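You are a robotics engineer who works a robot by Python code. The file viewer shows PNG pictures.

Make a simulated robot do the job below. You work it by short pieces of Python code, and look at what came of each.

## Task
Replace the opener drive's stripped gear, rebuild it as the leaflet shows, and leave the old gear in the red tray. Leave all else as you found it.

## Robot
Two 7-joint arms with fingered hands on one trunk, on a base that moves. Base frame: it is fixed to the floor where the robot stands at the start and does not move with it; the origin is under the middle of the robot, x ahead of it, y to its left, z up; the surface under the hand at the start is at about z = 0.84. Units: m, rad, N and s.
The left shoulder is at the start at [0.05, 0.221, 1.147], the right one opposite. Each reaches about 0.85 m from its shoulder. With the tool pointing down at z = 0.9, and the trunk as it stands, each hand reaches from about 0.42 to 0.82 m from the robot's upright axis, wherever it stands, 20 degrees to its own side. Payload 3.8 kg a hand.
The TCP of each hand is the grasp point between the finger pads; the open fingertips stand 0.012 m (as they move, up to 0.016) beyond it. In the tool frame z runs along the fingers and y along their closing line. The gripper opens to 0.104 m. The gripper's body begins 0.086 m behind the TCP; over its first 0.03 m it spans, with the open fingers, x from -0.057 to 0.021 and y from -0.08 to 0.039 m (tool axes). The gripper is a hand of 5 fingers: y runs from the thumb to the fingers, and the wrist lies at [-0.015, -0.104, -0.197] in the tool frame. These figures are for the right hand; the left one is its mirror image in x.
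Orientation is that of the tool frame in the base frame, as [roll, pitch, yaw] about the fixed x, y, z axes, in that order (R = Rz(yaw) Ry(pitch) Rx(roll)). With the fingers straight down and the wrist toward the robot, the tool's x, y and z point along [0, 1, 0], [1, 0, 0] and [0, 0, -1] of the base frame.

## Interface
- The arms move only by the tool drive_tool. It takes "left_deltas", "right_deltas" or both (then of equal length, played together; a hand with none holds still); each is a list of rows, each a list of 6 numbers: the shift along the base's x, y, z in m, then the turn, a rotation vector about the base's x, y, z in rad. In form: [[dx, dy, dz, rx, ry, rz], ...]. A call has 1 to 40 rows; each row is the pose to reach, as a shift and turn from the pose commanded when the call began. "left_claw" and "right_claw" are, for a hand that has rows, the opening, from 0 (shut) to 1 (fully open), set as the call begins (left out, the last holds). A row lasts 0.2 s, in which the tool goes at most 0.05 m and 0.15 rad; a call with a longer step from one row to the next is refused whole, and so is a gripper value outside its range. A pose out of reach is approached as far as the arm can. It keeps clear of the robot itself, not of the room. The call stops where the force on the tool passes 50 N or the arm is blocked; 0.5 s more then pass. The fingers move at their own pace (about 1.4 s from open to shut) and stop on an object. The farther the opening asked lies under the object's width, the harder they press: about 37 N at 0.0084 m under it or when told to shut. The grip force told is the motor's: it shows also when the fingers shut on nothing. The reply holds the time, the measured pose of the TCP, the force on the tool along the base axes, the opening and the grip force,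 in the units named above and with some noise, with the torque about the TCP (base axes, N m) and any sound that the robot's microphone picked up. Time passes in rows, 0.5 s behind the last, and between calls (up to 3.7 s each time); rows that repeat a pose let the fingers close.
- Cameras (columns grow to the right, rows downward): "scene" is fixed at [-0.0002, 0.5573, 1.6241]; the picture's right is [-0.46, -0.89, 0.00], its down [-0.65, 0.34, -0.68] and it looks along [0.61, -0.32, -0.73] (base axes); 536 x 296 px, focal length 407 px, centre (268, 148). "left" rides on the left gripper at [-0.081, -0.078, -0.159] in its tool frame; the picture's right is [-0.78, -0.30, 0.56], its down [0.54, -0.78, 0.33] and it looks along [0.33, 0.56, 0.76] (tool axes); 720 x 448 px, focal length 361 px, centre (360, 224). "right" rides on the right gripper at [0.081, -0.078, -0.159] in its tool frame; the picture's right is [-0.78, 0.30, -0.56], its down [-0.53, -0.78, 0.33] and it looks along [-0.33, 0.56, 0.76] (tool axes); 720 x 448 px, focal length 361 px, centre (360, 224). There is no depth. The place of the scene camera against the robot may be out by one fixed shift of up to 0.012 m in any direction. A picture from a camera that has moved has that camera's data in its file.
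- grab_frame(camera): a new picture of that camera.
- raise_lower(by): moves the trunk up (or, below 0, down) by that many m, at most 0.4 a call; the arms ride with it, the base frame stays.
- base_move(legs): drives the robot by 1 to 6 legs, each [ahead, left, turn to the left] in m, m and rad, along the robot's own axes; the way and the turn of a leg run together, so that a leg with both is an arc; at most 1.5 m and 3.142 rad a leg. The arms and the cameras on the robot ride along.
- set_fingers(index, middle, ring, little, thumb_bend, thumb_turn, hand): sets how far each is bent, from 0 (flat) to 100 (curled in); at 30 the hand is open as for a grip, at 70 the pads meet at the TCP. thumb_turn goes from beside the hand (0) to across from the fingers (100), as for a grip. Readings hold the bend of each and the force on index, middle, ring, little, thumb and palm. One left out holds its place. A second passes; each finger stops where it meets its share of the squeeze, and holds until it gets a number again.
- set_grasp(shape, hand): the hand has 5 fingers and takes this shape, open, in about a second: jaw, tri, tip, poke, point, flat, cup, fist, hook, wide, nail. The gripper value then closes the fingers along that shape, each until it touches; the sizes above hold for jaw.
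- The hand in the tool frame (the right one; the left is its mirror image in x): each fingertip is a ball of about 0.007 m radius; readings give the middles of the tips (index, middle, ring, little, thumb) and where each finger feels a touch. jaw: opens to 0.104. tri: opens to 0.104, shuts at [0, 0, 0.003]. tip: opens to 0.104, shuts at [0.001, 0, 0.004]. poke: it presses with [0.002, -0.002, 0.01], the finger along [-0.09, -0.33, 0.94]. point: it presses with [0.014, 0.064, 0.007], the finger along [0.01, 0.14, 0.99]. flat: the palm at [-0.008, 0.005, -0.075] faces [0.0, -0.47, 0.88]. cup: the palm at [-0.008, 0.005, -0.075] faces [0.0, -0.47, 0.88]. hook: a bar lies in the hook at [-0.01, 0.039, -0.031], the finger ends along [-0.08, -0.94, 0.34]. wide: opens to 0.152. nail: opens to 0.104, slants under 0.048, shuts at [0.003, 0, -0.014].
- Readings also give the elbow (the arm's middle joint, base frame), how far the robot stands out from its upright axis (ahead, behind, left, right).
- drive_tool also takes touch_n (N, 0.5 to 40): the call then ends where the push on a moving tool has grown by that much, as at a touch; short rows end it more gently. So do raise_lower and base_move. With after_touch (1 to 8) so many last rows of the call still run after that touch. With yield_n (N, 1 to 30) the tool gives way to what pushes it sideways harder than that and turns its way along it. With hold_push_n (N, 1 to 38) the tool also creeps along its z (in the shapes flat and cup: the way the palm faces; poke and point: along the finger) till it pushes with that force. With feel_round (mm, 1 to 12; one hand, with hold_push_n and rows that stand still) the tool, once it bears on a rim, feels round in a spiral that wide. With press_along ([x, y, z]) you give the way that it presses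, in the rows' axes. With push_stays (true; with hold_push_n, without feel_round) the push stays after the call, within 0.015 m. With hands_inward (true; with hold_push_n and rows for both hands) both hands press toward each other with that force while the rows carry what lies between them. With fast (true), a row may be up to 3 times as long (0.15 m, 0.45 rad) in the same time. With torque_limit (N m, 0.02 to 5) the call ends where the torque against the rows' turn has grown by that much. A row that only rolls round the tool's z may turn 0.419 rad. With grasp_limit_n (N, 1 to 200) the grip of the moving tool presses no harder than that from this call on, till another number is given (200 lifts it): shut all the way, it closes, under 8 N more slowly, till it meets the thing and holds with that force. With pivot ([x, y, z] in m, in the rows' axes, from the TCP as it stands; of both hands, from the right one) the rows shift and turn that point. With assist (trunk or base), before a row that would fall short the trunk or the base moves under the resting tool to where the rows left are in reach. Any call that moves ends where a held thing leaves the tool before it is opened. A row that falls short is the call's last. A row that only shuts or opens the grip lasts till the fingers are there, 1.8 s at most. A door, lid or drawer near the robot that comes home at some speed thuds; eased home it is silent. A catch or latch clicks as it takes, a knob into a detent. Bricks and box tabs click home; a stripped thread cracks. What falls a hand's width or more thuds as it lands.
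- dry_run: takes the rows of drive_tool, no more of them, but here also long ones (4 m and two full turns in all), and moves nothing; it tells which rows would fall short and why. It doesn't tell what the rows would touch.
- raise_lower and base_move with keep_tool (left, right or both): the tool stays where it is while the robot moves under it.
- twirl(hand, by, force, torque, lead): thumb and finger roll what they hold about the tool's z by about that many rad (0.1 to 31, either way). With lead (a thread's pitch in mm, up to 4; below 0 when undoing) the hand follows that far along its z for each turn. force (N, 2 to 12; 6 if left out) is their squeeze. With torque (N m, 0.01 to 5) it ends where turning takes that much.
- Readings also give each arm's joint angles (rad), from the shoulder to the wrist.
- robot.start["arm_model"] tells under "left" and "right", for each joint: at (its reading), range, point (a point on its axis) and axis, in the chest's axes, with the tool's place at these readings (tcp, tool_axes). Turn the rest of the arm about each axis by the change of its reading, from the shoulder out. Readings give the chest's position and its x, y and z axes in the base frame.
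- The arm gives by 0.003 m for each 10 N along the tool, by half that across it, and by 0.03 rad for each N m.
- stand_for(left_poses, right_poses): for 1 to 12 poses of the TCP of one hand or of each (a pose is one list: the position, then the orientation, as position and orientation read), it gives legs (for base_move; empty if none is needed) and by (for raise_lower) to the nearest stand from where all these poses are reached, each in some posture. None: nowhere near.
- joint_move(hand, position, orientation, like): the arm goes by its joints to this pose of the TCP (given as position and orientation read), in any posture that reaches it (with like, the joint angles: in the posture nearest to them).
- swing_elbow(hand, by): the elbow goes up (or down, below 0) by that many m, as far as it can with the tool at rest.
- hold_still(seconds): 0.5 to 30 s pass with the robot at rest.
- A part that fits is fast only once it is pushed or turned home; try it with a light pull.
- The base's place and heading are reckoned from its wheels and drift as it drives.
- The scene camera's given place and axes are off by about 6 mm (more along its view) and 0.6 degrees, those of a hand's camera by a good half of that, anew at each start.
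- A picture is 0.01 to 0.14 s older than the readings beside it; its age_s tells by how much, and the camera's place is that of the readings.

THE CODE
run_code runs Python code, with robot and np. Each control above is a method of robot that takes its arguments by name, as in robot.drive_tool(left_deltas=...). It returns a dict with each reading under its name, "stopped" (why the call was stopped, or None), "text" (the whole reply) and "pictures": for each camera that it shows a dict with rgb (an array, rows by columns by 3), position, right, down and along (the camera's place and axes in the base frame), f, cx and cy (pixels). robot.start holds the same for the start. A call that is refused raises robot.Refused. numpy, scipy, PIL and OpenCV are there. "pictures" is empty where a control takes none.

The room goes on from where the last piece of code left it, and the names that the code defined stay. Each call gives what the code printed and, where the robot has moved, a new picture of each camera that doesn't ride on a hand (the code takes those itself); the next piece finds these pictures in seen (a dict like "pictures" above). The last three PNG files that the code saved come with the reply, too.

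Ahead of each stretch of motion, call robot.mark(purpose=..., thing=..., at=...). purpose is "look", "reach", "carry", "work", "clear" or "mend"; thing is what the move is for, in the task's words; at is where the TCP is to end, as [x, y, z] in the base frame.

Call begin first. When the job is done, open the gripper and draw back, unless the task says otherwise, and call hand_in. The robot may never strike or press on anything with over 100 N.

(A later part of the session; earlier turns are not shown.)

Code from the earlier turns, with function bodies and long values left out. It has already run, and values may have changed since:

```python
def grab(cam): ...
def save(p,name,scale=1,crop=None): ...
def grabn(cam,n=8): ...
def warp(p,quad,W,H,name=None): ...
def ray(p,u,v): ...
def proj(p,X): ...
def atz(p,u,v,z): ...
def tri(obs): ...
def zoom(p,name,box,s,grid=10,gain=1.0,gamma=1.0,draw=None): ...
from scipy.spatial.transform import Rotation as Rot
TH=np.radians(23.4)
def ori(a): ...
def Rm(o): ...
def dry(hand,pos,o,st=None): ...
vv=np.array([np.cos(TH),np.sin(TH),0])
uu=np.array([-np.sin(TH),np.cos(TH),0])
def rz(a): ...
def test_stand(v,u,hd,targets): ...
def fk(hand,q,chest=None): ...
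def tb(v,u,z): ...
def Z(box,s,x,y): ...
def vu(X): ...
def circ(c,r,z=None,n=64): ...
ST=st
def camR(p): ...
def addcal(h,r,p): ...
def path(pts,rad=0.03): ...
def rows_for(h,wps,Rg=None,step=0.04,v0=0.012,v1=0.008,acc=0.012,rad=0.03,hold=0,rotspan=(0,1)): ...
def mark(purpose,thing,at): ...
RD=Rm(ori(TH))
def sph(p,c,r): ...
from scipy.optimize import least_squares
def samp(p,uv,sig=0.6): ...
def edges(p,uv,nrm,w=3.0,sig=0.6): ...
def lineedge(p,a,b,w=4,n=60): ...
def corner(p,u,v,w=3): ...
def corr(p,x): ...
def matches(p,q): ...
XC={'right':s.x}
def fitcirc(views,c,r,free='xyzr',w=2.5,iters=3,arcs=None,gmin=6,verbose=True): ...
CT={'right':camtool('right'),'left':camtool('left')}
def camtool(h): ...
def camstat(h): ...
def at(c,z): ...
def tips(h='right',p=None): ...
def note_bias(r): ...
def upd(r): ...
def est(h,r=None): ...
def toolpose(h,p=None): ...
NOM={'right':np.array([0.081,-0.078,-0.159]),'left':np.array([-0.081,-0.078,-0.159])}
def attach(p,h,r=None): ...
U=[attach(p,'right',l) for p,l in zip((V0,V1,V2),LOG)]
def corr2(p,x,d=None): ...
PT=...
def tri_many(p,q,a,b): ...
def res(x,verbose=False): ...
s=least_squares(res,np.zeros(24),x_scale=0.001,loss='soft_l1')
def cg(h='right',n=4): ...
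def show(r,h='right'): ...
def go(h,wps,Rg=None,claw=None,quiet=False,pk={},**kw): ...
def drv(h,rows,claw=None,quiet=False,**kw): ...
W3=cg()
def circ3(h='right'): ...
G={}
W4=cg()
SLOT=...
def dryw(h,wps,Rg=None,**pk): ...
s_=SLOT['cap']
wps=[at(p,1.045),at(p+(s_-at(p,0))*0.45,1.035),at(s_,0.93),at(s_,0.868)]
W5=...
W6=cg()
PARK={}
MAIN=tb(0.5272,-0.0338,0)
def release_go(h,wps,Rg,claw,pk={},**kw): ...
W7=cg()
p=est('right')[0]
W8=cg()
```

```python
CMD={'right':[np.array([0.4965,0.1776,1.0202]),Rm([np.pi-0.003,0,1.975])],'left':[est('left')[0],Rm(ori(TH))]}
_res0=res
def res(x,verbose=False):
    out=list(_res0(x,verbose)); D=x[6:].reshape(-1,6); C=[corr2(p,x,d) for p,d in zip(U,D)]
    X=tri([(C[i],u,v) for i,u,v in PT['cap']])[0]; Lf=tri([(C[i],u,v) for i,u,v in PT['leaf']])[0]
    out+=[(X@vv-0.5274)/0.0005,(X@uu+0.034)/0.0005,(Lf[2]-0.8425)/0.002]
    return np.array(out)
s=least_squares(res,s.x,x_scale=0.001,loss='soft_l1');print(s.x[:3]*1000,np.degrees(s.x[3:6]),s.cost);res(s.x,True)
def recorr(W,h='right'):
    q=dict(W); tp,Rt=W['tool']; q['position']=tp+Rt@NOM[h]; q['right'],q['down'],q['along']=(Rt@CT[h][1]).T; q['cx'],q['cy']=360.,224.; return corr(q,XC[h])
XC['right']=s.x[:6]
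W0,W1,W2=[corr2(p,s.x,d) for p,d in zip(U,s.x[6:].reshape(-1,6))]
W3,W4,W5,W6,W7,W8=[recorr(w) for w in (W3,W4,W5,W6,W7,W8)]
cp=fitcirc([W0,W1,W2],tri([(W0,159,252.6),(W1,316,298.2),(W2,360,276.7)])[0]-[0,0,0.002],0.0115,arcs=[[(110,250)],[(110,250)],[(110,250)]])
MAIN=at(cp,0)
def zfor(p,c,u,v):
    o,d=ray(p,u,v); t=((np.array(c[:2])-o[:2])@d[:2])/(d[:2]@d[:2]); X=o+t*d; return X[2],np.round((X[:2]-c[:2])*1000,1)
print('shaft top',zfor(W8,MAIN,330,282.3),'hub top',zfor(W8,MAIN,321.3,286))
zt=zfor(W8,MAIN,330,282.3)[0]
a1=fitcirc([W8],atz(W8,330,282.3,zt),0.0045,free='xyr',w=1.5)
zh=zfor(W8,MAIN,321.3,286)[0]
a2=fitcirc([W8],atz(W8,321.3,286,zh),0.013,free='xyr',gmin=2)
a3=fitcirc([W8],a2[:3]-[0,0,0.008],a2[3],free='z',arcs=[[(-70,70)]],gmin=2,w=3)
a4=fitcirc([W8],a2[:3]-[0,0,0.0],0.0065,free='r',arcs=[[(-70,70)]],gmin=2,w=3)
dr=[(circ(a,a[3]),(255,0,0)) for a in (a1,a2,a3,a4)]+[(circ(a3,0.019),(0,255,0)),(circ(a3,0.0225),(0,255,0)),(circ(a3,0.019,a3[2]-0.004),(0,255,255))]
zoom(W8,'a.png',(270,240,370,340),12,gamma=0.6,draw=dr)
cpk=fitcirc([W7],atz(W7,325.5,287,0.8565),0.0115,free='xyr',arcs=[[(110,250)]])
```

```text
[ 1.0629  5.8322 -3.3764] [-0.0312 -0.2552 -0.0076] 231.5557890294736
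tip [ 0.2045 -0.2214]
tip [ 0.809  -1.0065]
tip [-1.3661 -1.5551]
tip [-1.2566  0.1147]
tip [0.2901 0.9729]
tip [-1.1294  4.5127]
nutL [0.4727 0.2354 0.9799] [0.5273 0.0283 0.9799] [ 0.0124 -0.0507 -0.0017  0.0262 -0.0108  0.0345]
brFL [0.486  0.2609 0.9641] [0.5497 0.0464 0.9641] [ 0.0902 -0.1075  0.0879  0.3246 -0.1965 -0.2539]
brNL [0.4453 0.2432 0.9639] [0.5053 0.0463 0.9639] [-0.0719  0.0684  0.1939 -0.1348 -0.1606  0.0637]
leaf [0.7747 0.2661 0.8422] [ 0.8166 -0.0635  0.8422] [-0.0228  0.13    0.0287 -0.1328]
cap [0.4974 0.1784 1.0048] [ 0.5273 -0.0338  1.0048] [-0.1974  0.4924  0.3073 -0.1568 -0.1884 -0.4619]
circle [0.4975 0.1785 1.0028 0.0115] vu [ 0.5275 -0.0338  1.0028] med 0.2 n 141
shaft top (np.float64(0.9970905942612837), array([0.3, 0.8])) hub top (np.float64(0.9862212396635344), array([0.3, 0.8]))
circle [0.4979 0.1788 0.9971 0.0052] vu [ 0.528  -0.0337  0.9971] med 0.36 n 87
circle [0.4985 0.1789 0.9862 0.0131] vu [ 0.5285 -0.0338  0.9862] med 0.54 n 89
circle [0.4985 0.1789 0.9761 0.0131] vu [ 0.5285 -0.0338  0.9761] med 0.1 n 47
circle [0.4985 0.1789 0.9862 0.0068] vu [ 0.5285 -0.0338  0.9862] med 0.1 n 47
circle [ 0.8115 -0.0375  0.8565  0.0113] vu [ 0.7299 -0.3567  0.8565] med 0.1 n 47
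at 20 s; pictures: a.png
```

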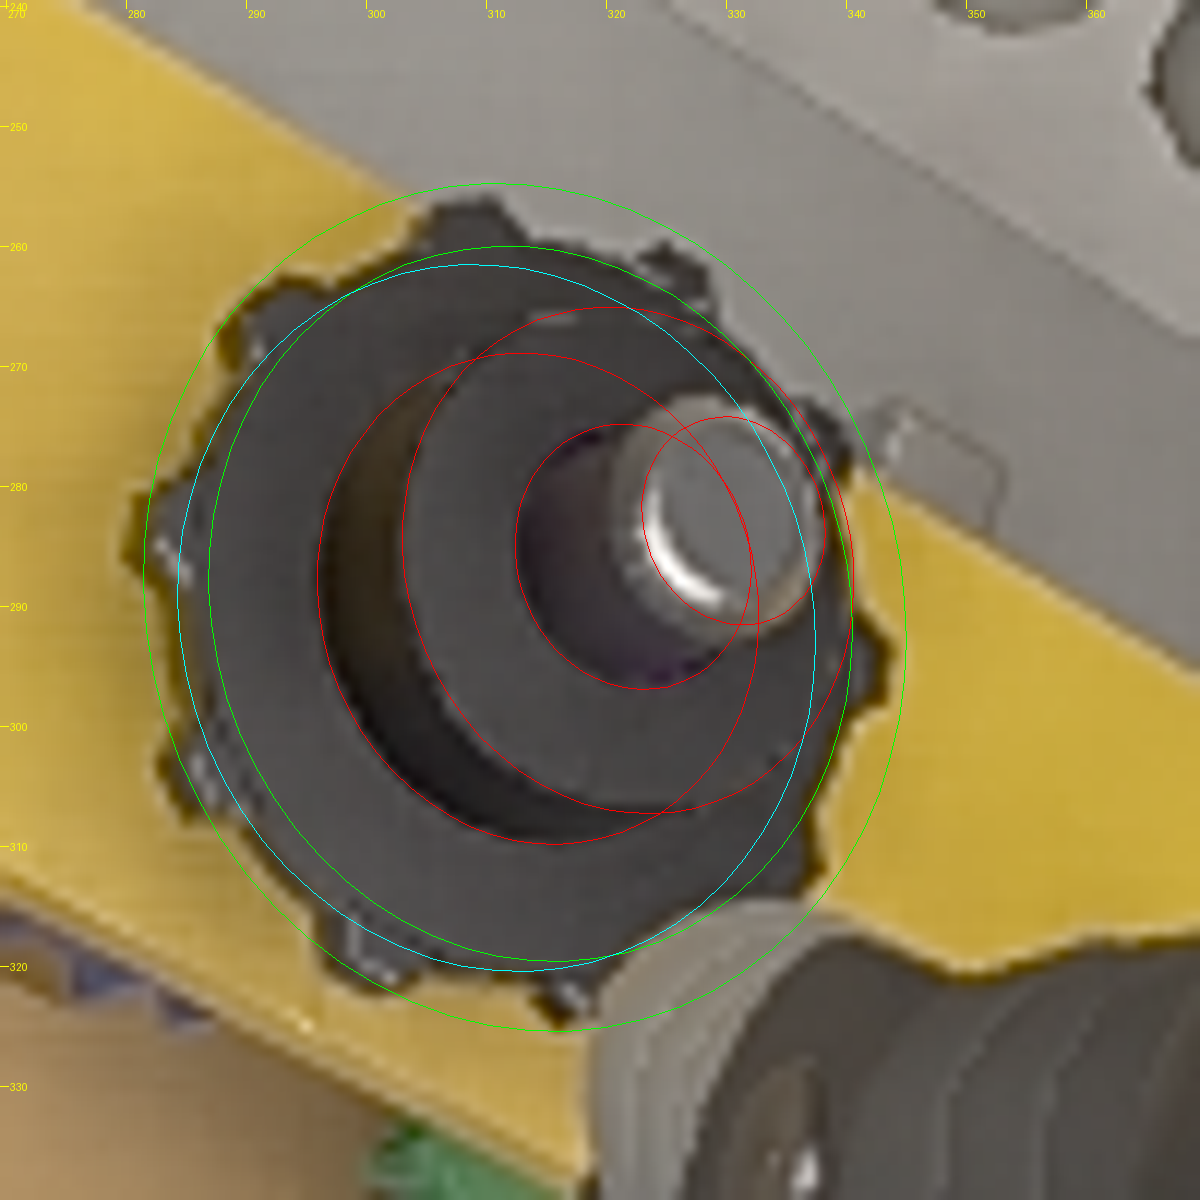

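```python
def plan(h,wps,Rg=None,step=0.045,v0=0.012,v1=0.007,acc=0.012,rad=0.04,hold=0,rotspan=(0,1)):
    p0,R0=CMD[h]; Pth=path([p0]+list(wps),rad)
    s=np.r_[0,np.cumsum(np.linalg.norm(np.diff(Pth,axis=0),axis=1))]; Ltot=s[-1]
    rv=np.zeros(3) if Rg is None else Rot.from_matrix(Rg@R0.T).as_rotvec()
    ang=np.linalg.norm(rv)
    if ang>0.05: step=min(step,Ltot*(rotspan[1]-rotspan[0])/(ang/0.13))
    n=1
    while True:
        d=np.array([min(step,v0+acc*i,v1+acc*(n-1-i)) for i in range(n)])
        if d.sum()>=Ltot-1e-9: break
        n+=1
    ss=np.cumsum(d)*Ltot/d.sum(); rows=[]
    for x in ss:
        p=np.array([np.interp(x,s,Pth[:,k]) for k in range(3)]); f=np.clip((x/max(Ltot,1e-9)-rotspan[0])/(rotspan[1]-rotspan[0]),0,1)
        rows.append([float(a) for a in np.r_[p-p0,rv*f]])
    return rows+[rows[-1]]*hold
def after(h,rows,r,kw={}):
    p0,R0=CMD[h]; last=np.array(rows[-1])
    if r['stopped'] or 'hold_push_n' in kw or 'yield_n' in kw:
        Pm=np.array([[0,0,0]]+[w[:3] for w in rows])+p0; e=est(h)[0]
        if 'hold_push_n' in kw or 'yield_n' in kw: CMD[h]=[e-ERR[h],Rot.from_rotvec(last[3:]).as_matrix()@R0]; return
        e=e-ERR[h]; best=None; RV=np.array([[0,0,0]]+[w[3:] for w in rows])
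        for i in range(len(Pm)-1):
            d=Pm[i+1]-Pm[i]; t=np.clip((e-Pm[i])@d/max(d@d,1e-12),0,1); q=Pm[i]+t*d; dist=np.linalg.norm(q-e)
            if best is None or dist<best[0]: best=(dist,q,RV[i]+t*(RV[i+1]-RV[i]))
        CMD[h]=[best[1],Rot.from_rotvec(best[2]).as_matrix()@R0]
    else:
        CMD[h]=[p0+last[:3],Rot.from_rotvec(last[3:]).as_matrix()@R0]
        if np.linalg.norm(r[h+'_force'])<2.5: ERR[h]=est(h)[0]-CMD[h][0]
ERR={'right':est('right')[0]-CMD['right'][0],'left':np.zeros(3)}
def drv(h,rows,claw=None,quiet=False,**kw):
    rows=[[float(x) for x in (list(w)+[0,0,0])[:6]] for w in rows]; a={h+'_deltas':rows}
    if claw is not None: a[h+'_claw']=float(claw)
    r=upd(robot.drive_tool(**a,**kw)); after(h,rows,r,kw)
    if not quiet: show(r,h); print('   rows',len(rows),'cmd',CMD[h][0],'est-cmd mm',((est(h)[0]-CMD[h][0])*1000).round(1),'q',r[h+'_joint angles'])
    return r
def go(h,wps,Rg=None,claw=None,pre=0,pk={},**kw):
    return drv(h,[[0.]*6]*pre+plan(h,wps,Rg,**pk),claw,**kw)
def dryw(h,wps,Rg=None,**pk):
    t=robot.dry_run(**{h+'_deltas':plan(h,wps,Rg,**pk)})['text'].split('\n')[0]
    if not t.startswith('every row'): print('dry:',t[:400])
    return t.startswith('every row')
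def shut(h,f=8,n=1): return drv(h,[[0,0,0]]*n,claw=0.0,grasp_limit_n=f)
MAIN=tb(0.5278,-0.0338,0)
print(ERR)
tg=at(MAIN,0.9885)-np.array([-0.0003,-0.001,0.001])
go('right',[at(tg,1.005),tg],RD,pk=dict(step=0.014,v1=0.005))
W9=cg()
shut('right',8)
W10=cg();print(circ3())
dr=[(sph(W10,f,0.007),(255,0,0)) for f in tips()[[0,1,4]]]
zoom(W10,'a.png',(280,220,400,340),10,gamma=0.6,draw=dr)
```

```text
{'right': array([ 0.0002, -0.0011,  0.001 ]), 'left': array([0., 0., 0.])}
t 21.3 stopped: None | pos [0.4984, 0.1779, 0.9883] est [0.4979 0.1794 0.9886] vu [ 0.5282 -0.0331] ori [3.14, -0.002, 1.975]
   F [0.2, 0.4, 0.2] Fvu [0.3 0.3 0.2] T [0.0, -0.01, 0.0] w 0.0426 grip 0.0 ff [0.0, 0.1, 0.0, 0.0, 0.0, 0.0] tips [[0.008, 0.0298, 0.004], [-0.0094, 0.0286, 0.0041], [0.0, -0.0299, 0.0026]]
   rows 4 cmd [0.4981 0.1796 0.9875] est-cmd mm [-0.2 -0.2  1.1] q [1.805, 0.255, -1.546, 1.962, -2.11, 1.66, -1.464]
t 22.6 stopped: None | pos [0.4982, 0.1779, 0.9882] est [0.4991 0.1787 0.9887] vu [ 0.529  -0.0342] ori [3.138, -0.002, 1.975]
   F [1.4, 1.4, 1.5] Fvu [1.8 0.7 1.5] T [0.02, -0.1, -0.03] w 0.0245 grip 0.3 ff [3.0, 0.0, 0.0, 0.0, 0.1, 0.1] tips [[0.0084, 0.0167, 0.0038], [-0.008, 0.0185, 0.0039], [0.0002, -0.0257, 0.0025]]
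  > left_mean force: [-0.01, 0.27, 0.26]
  > right_mean force: [0.38, 0.12, 0.73]
  > right_touch: [[0.008, 0.0152, 0.0102], -, -, -, -]
   rows 1 cmd [0.4981 0.1796 0.9875] est-cmd mm [ 1.  -0.9  1.2] q [1.805, 0.257, -1.546, 1.962, -2.112, 1.662, -1.464]
(array([-0.0021, -0.0033]), np.float64(0.015552360304557474), array([0.4969, 0.1755, 0.9853]))
at 23 s; pictures: scene, a.png
```

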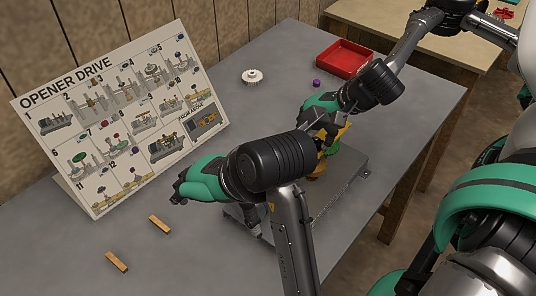

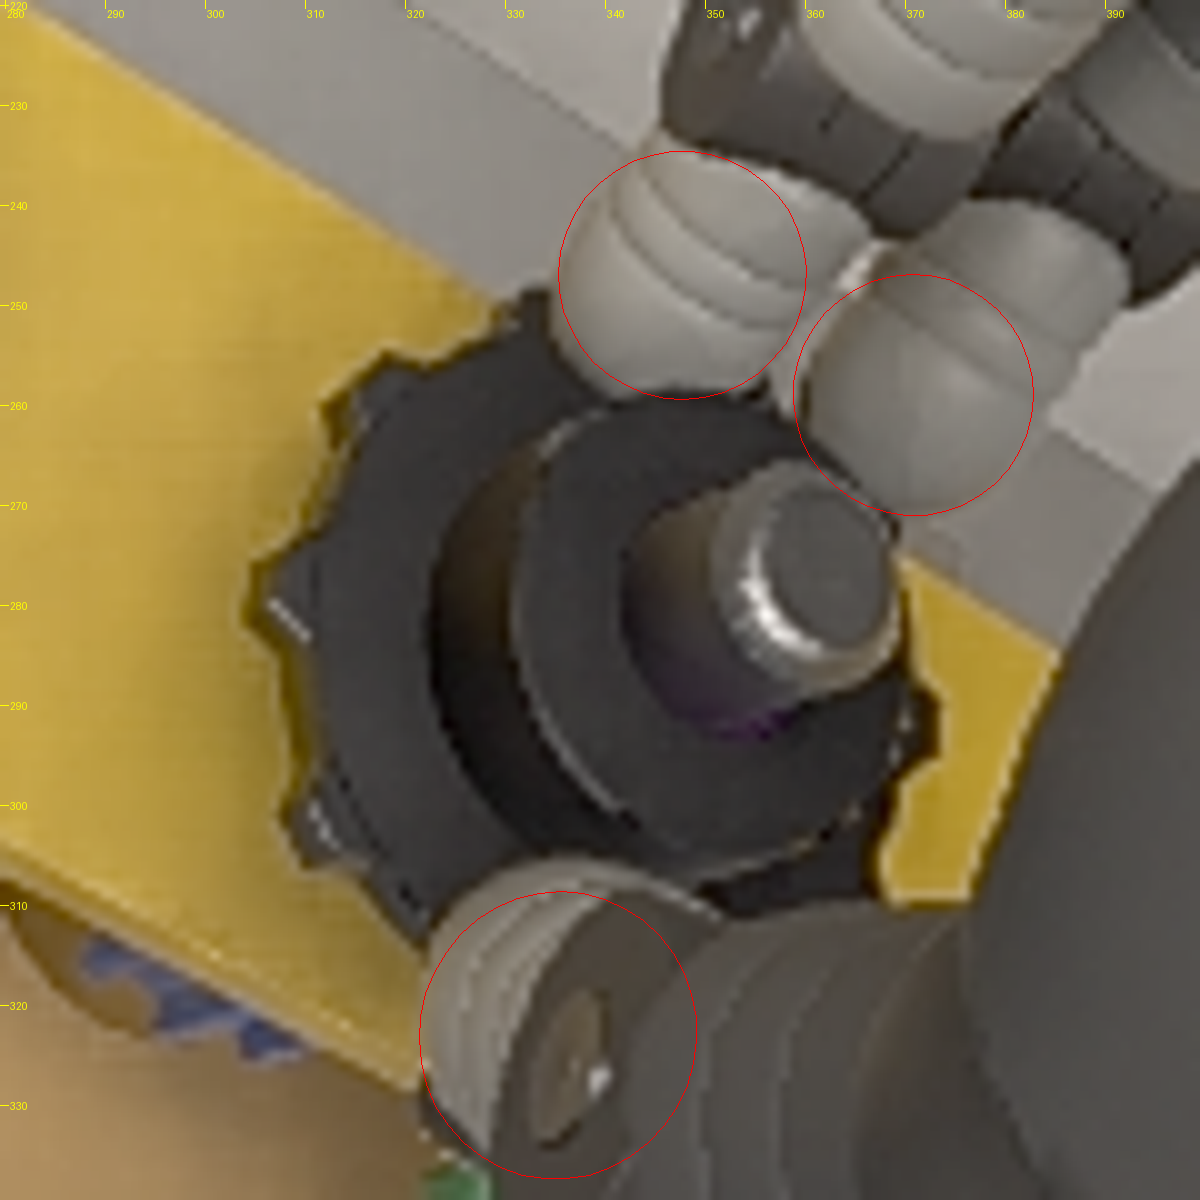

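```python
drv('right',[[0,0,0]]*2)
W10=cg();print(circ3())
dr=[(sph(W10,f,0.007),(255,0,0)) for f in tips()[[0,1,4]]]
zoom(W10,'a.png',(280,220,400,340),10,gamma=0.6,draw=dr)
```

```text
t 23.5 stopped: None | pos [0.498, 0.1777, 0.9884] est [0.4986 0.1785 0.9887] vu [ 0.5285 -0.0342] ori [3.137, -0.001, 1.978]
   F [1.2, 0.1, 2.5] Fvu [ 1.1 -0.4  2.5] T [0.01, -0.05, 0.01] w 0.0227 grip 7.8 ff [5.7, 3.6, 0.0, 0.0, 7.7, 0.0] tips [[0.0091, 0.0145, 0.0047], [-0.009, 0.0192, 0.0048], [-0.0003, -0.0201, 0.0023]]
  > left_mean force: [-0.03, 0.32, 0.22]
  > right_mean force: [1.58, 1.18, 2.72]
  > right_touch: [[0.0062, 0.0157, 0.0121], [-0.0057, 0.017, 0.0114], -, -, [0.0002, -0.016, 0.0046]]
   rows 2 cmd [0.4981 0.1796 0.9875] est-cmd mm [ 0.5 -1.1  1.2] q [1.805, 0.257, -1.546, 1.963, -2.112, 1.662, -1.464]
(array([-0.0044, -0.0004]), np.float64(0.013126995771642384), array([0.5   , 0.1743, 0.9848]))
at 24 s; pictures: scene, a.png
```

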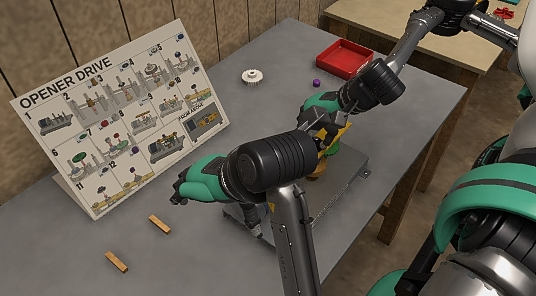

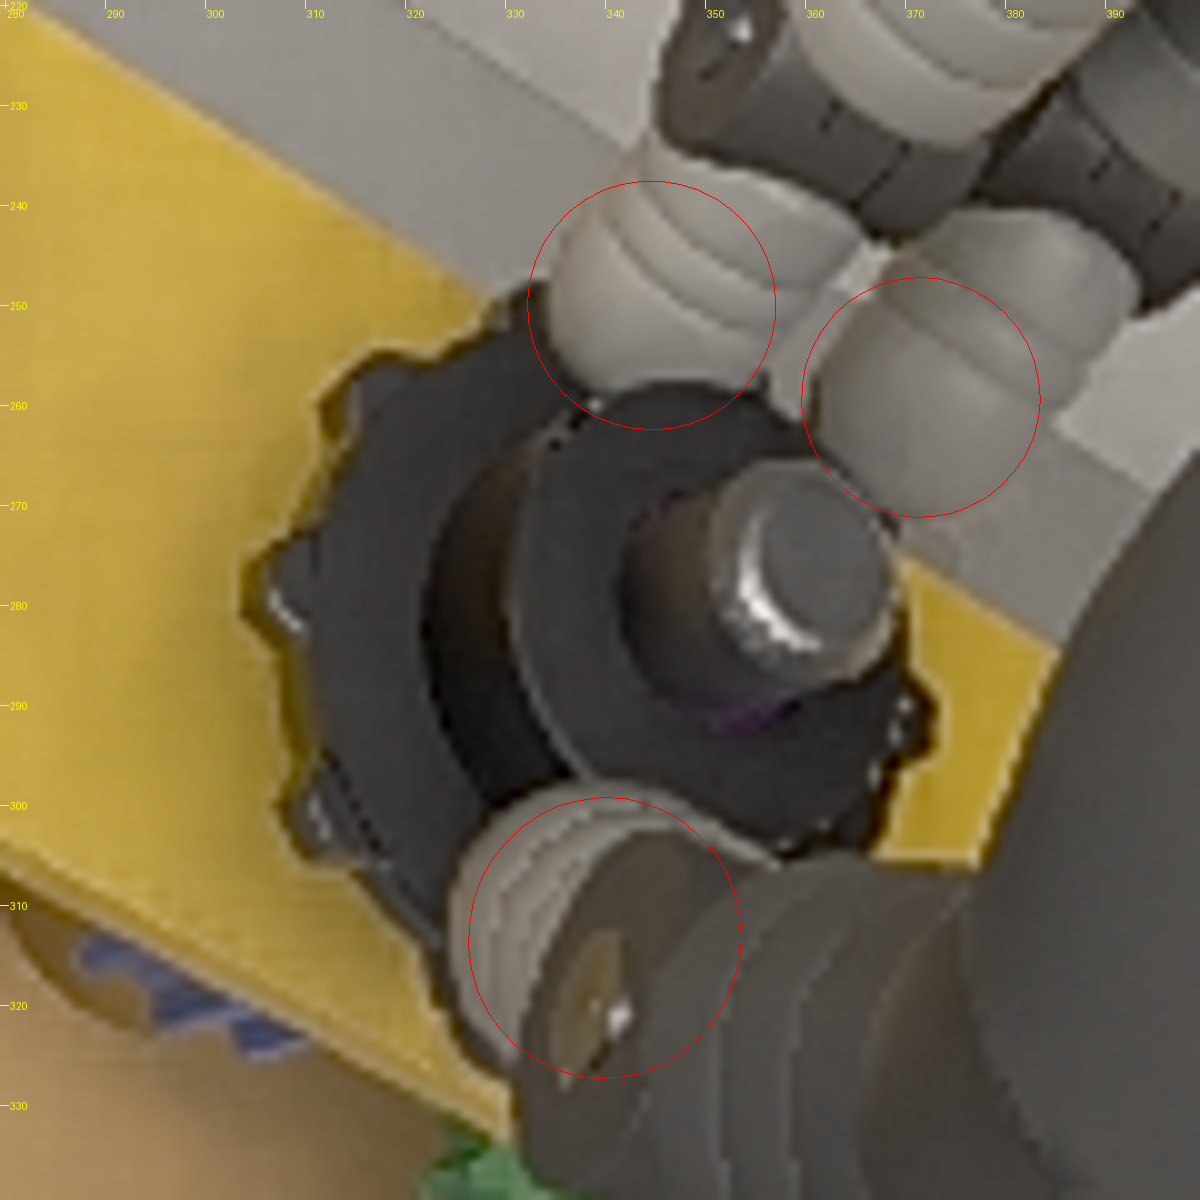

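```python
G['sprocket']=dict(p=est('right')[0],W=W10)
mark('carry','black sprocket',at(SLOT['sprocket'],0.857))
drv('right',[[0,0,z] for z in (0.0015,0.0025,0.003,0.0035,0.005,0.007)])
W11=cg();print(circ3())
dr=[(sph(W11,f,0.007),(255,0,0)) for f in tips()[[0,1,4]]]
zoom(W11,'a.png',(280,220,400,340),10,gamma=0.6,draw=dr)
```

```text
t 25.0 stopped: None | pos [0.4978, 0.1784, 0.993] est [0.4976 0.1789 0.993 ] vu [ 0.5277 -0.0334] ori [3.138, -0.003, 1.978]
   F [1.2, 1.0, -1.4] Fvu [ 1.5  0.4 -1.4] T [0.03, -0.01, 0.01] w 0.0222 grip 7.7 ff [3.9, 3.9, 0.0, 0.1, 6.3, 0.1] tips [[0.0087, 0.0157, 0.0052], [-0.009, 0.0192, 0.0048], [-0.0003, -0.0201, 0.0023]]
  > right_touch: [[0.0054, 0.0164, 0.0119], [-0.005, 0.0173, 0.0121], -, -, [0.0003, -0.0149, 0.0039]]
   rows 6 cmd [0.4981 0.1796 0.9945] est-cmd mm [-0.5 -0.7 -1.5] q [1.812, 0.255, -1.538, 1.962, -2.101, 1.667, -1.468]
(array([-0.0036, -0.0002]), np.float64(0.013152004866919139), array([0.4989, 0.1755, 0.9889]))
at 25 s; pictures: scene, a.png
```

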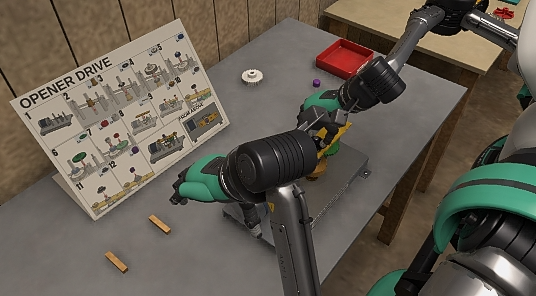

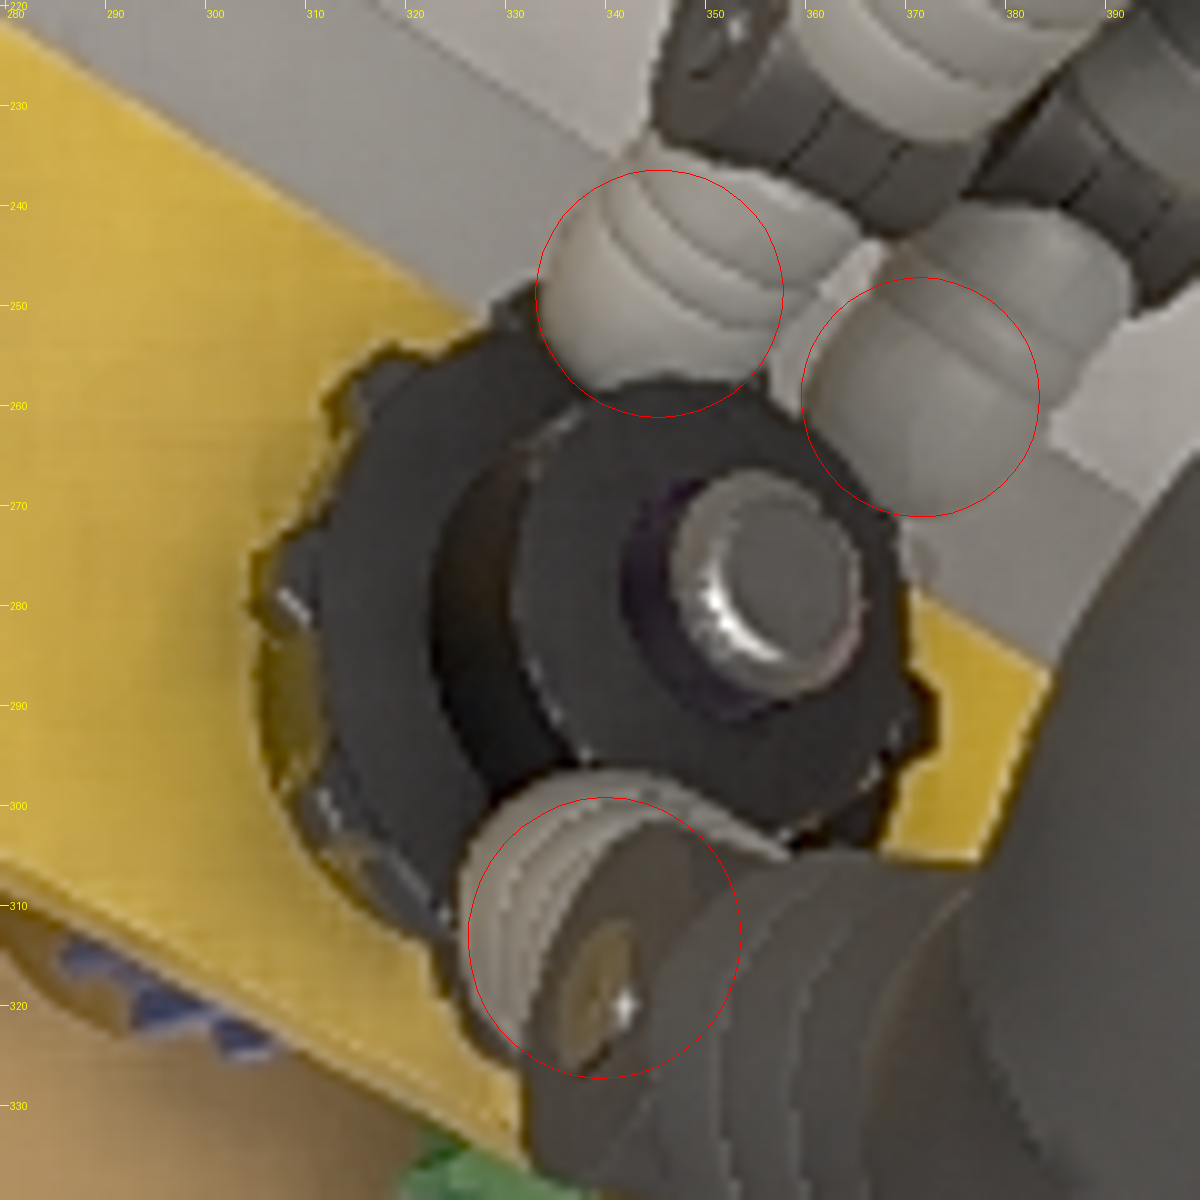

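```python
drv('right',[[0,0,z] for z in (0.004,0.010,0.016,0.022,0.028,0.034)])
W12=cg();print(circ3())
dr=[(sph(W12,f,0.007),(255,0,0)) for f in tips()[[0,1,4]]]
zoom(W12,'a.png',(260,220,400,350),10,gamma=0.6,draw=dr)
```

```text
t 26.8 stopped: None | pos [0.4996, 0.1788, 1.0295] est [0.4984 0.1793 1.0293] vu [ 0.5286 -0.0334] ori [3.141, -0.002, 1.975]
   F [0.0, 0.3, 0.2] Fvu [0.1 0.3 0.2] T [-0.01, 0.0, 0.01] w 0.0183 grip 7.8 ff [4.0, 2.1, 0.0, 0.0, 6.3, 0.0] tips [[0.0088, 0.0139, 0.0043], [-0.009, 0.014, 0.0047], [-0.0005, -0.0185, 0.0026]]
  > right_touch: [[0.007, 0.0097, 0.004], [-0.0067, 0.0111, 0.0035], -, -, [-0.0007, -0.0127, 0.0033]]
   rows 6 cmd [0.4981 0.1796 1.0285] est-cmd mm [ 0.2 -0.3  0.8] q [1.862, 0.25, -1.475, 1.936, -2.032, 1.705, -1.506]
(array([-0.0002, -0.0011]), np.float64(0.010446961881359126), array([0.4975, 0.1787, 1.0254]))
at 27 s; pictures: scene, a.png
```

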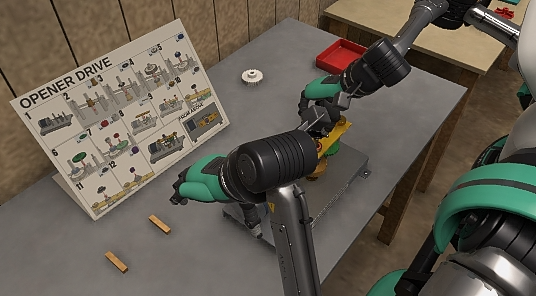

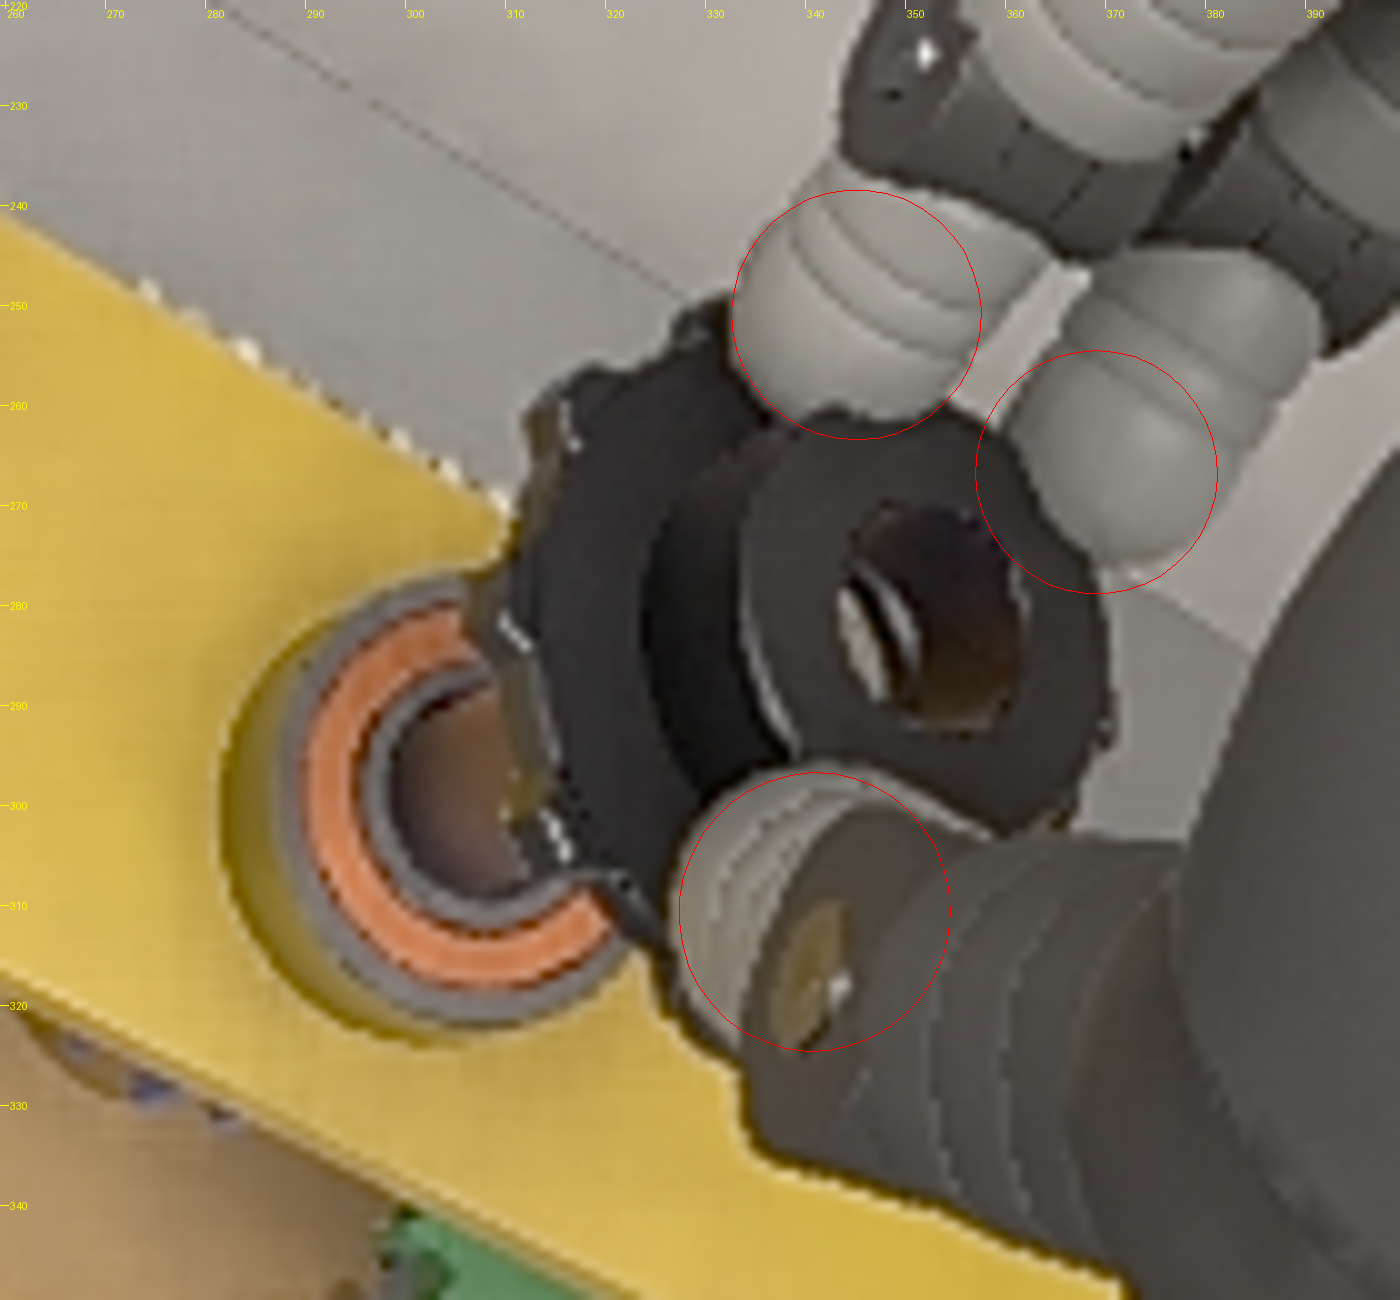

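```python
def to_slot(name,zlow,ztop=1.035,step=0.04):
    s_=SLOT[name]; p=CMD['right'][0]
    wps=[at(p,max(p[2],ztop)+0.005),at(p+(s_-at(p,0))*0.5,max(p[2],ztop)-0.005),at(s_,0.93),at(s_,zlow)]
    assert dryw('right',wps,RD)
    return go('right',wps,RD,pk=dict(step=step,rad=0.05))
def touchdown(dist,h='right',f=2.5,**kw):
    n=int(np.ceil(dist/0.004)); return drv(h,[[0,0,-dist*(i+1)/n] for i in range(n)],touch_n=f,**kw)
to_slot('sprocket',0.868,step=0.035)
W13=cg()
touchdown(0.016)
W14=cg();zoom(W13,'a.png',(280,220,400,340),8,gamma=0.6);zoom(W14,'b.png',(280,220,400,340),8,gamma=0.6)
```

```text
t 30.4 stopped: None | pos [0.7872, 0.0137, 0.8671] est [0.7875 0.014  0.8683] vu [ 0.7283 -0.2999] ori [3.139, -0.002, 1.977]
   F [-0.4, -0.5, -0.4] Fvu [-0.6 -0.3 -0.4] T [0.0, 0.01, 0.02] w 0.0206 grip 8.5 ff [5.5, 2.0, 0.0, 0.0, 6.5, 0.1] tips [[0.0088, 0.0139, 0.0043], [-0.0086, 0.0162, 0.0035], [0.0011, -0.0177, 0.0021]]
  > right_touch: [[0.0069, 0.0101, 0.0042], [-0.0057, 0.0105, 0.0042], -, -, [0.0, -0.0132, 0.0026]]
   rows 15 cmd [0.7891 0.0146 0.868 ] est-cmd mm [-1.6 -0.6  0.3] q [1.543, 0.803, -1.59, 1.573, -2.213, 1.005, -2.171]
t 31.9 stopped: stopped in row 4 (right hand): the force on the tool changed by as much as was asked; the commanded pose now lies on the row's line, as far along as the tool got | pos [0.7899, 0.0142, 0.8556] est [0.789  0.0143 0.8566] vu [ 0.7298 -0.3002] ori [3.138, -0.001, 1.975]
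   F [-0.4, -0.8, 0.1] Fvu [-0.7 -0.6  0.1] T [0.01, -0.04, 0.01] w 0.0187 grip 7.9 ff [5.6, 2.0, 0.0, 0.0, 6.3, 0.0] tips [[0.0088, 0.0139, 0.0043], [-0.0086, 0.0162, 0.0035], [-0.0001, -0.0191, 0.0029]]
  > right_touch: [[0.0066, 0.0101, 0.0053], [-0.0055, 0.0113, 0.0022], -, -, [-0.0006, -0.0129, 0.0033]]
  > stopped in row 4 (right hand): the force on the tool changed by as much as was asked; the commanded pose now lies on the row's line, as far along as the tool got
   rows 4 cmd [0.7891 0.0146 0.8563] est-cmd mm [-0.1 -0.3  0.3] q [1.525, 0.794, -1.597, 1.557, -2.231, 0.986, -2.162]
at 32 s; pictures: scene, a.png, b.png
```

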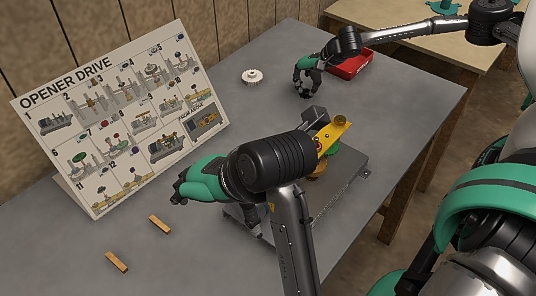

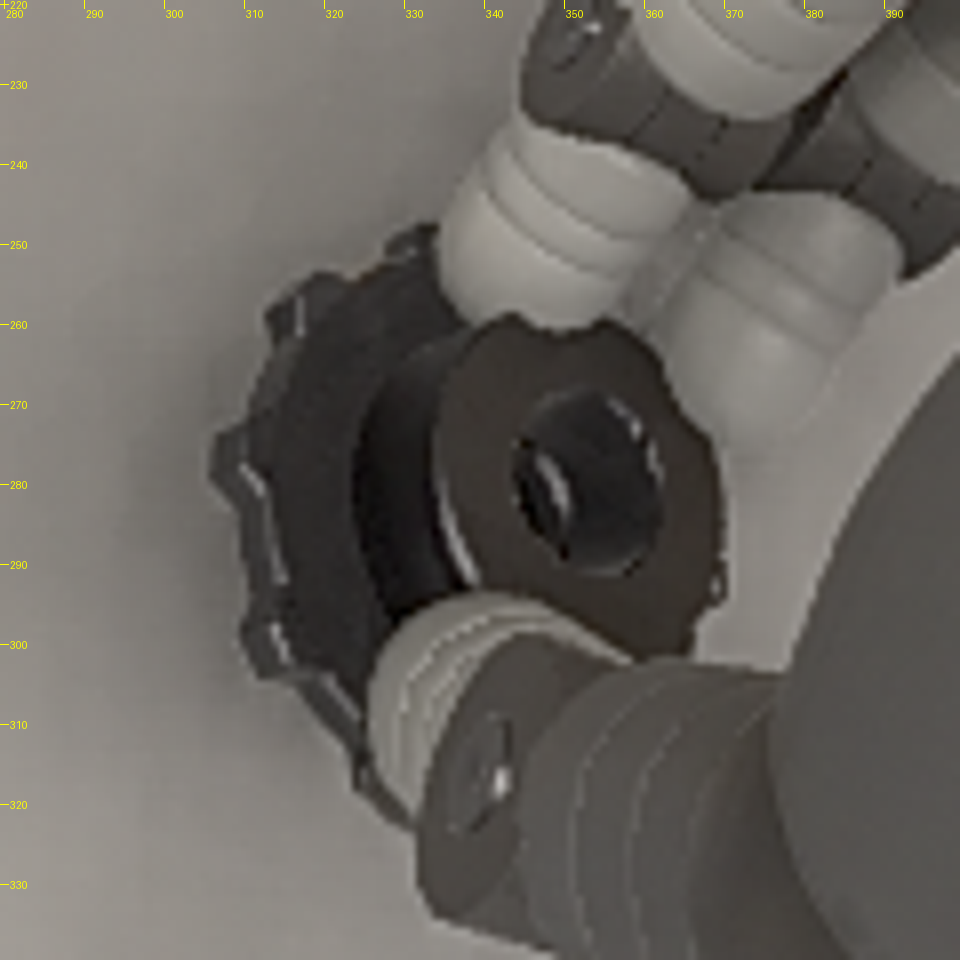

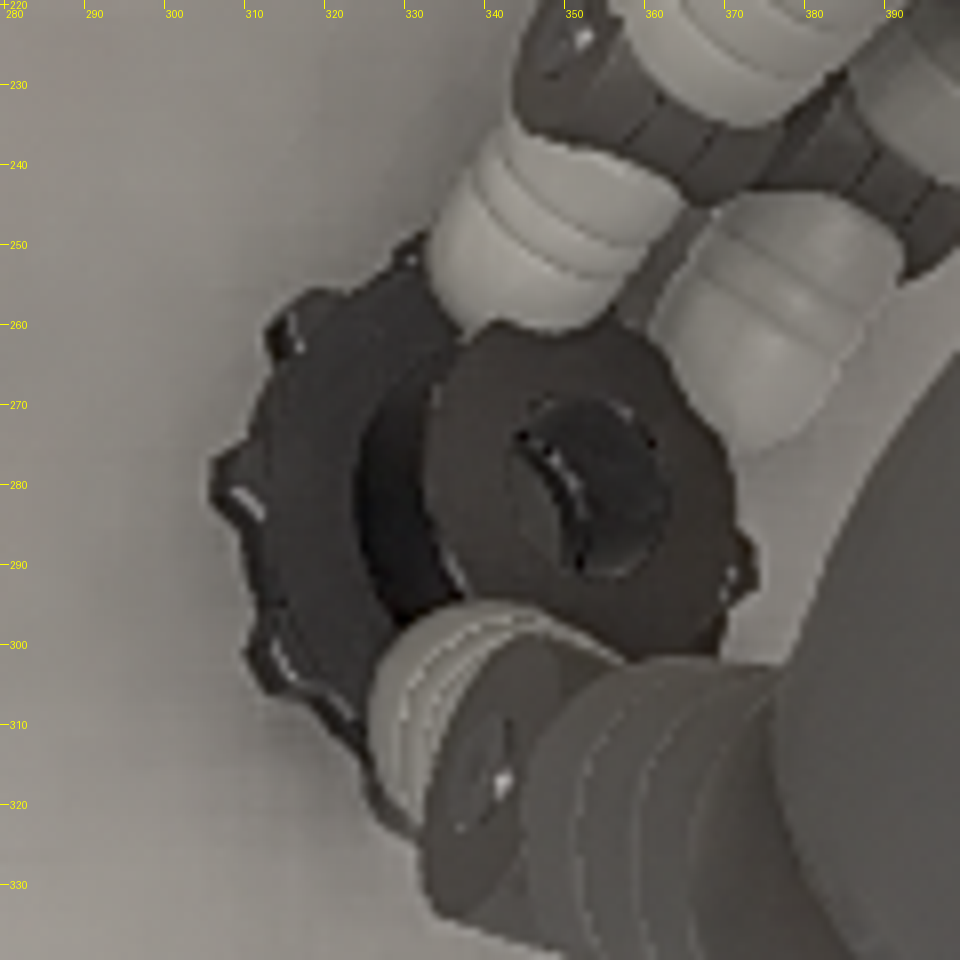

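```python
PARK['sprocket']=dict(p=est('right')[0],W=W14,cmd=CMD['right'][0])
RT=RD@Rot.from_euler('x',-0.045).as_matrix()
def leave_slot(name,claw,zup=0.885,Rg=None):
    p=CMD['right'][0]; mark('clear',name,at(p,zup))
    go('right',[at(p,zup)],Rg,claw=claw,pre=1,quiet=True,pk=dict(v0=0.008,v1=0.02)); return cg()
def to_drive(c,zhover,Rg,ztop=1.04,claw=None):
    p=CMD['right'][0]
    wps=[at(p,0.93),at(c+(p-c)*0.5,ztop),at(c,ztop+0.005),at(c,zhover)]
    assert dryw('right',wps,Rg)
    return go('right',wps,Rg,claw=claw,pk=dict(step=0.045,rad=0.05,v0=0.02,v1=0.006))
PARK['sprocket']['W2']=leave_slot('black sprocket',0.48)
E0=np.array([-0.0001,-0.0007,0.001])
mark('reach','bearing',at(MAIN,0.9755))
to_drive(MAIN-at(E0,0),1.012,RT)
W15=cg()
b1=fitcirc([W15],at(MAIN,0.974),0.016,free='xyr',arcs=[[(-180,180)]],w=3)
b2=fitcirc([W15],at(b1,0.964),b1[3],free='z',arcs=[[(-70,70)]],w=3)
dr=[(circ(a,a[3]),(255,0,0)) for a in (b1,b2)]+[(circ(MAIN,0.0045,0.998),(0,255,0))]+[(sph(W15,f,0.007),(255,0,0)) for f in tips()[[0,1,4]]]
zoom(W15,'a.png',(270,210,400,350),9,gamma=0.7,draw=dr);zoom(PARK['sprocket']['W2'],'b.png',(260,220,400,350),8,gamma=0.6)
```

```text
t 37.5 stopped: None | pos [0.4976, 0.1785, 1.0114] est [0.4976 0.1794 1.011 ] vu [ 0.5279 -0.033 ] ori [3.099, 0.0, 1.98]
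   F [-0.5, 0.3, -0.5] Fvu [-0.3  0.5 -0.5] T [-0.01, -0.01, -0.01] w 0.0494 grip 0.0 ff [0.1, 0.0, 0.0, 0.1, 0.1, 0.1] tips [[0.0087, 0.0318, 0.0034], [-0.0093, 0.0316, 0.0037], [0.0001, -0.034, 0.0027]]
   rows 13 cmd [0.4979 0.1793 1.012 ] est-cmd mm [-0.3  0.1 -1. ] q [1.82, 0.248, -1.503, 1.972, -2.119, 1.709, -1.475]
circle [0.4977 0.1792 0.974  0.016 ] vu [ 0.528  -0.0332  0.974 ] med 0.74 n 103
circle [0.4977 0.1792 0.9665 0.016 ] vu [ 0.528  -0.0332  0.9665] med 0.62 n 44
at 37 s; pictures: scene, a.png, b.png
```

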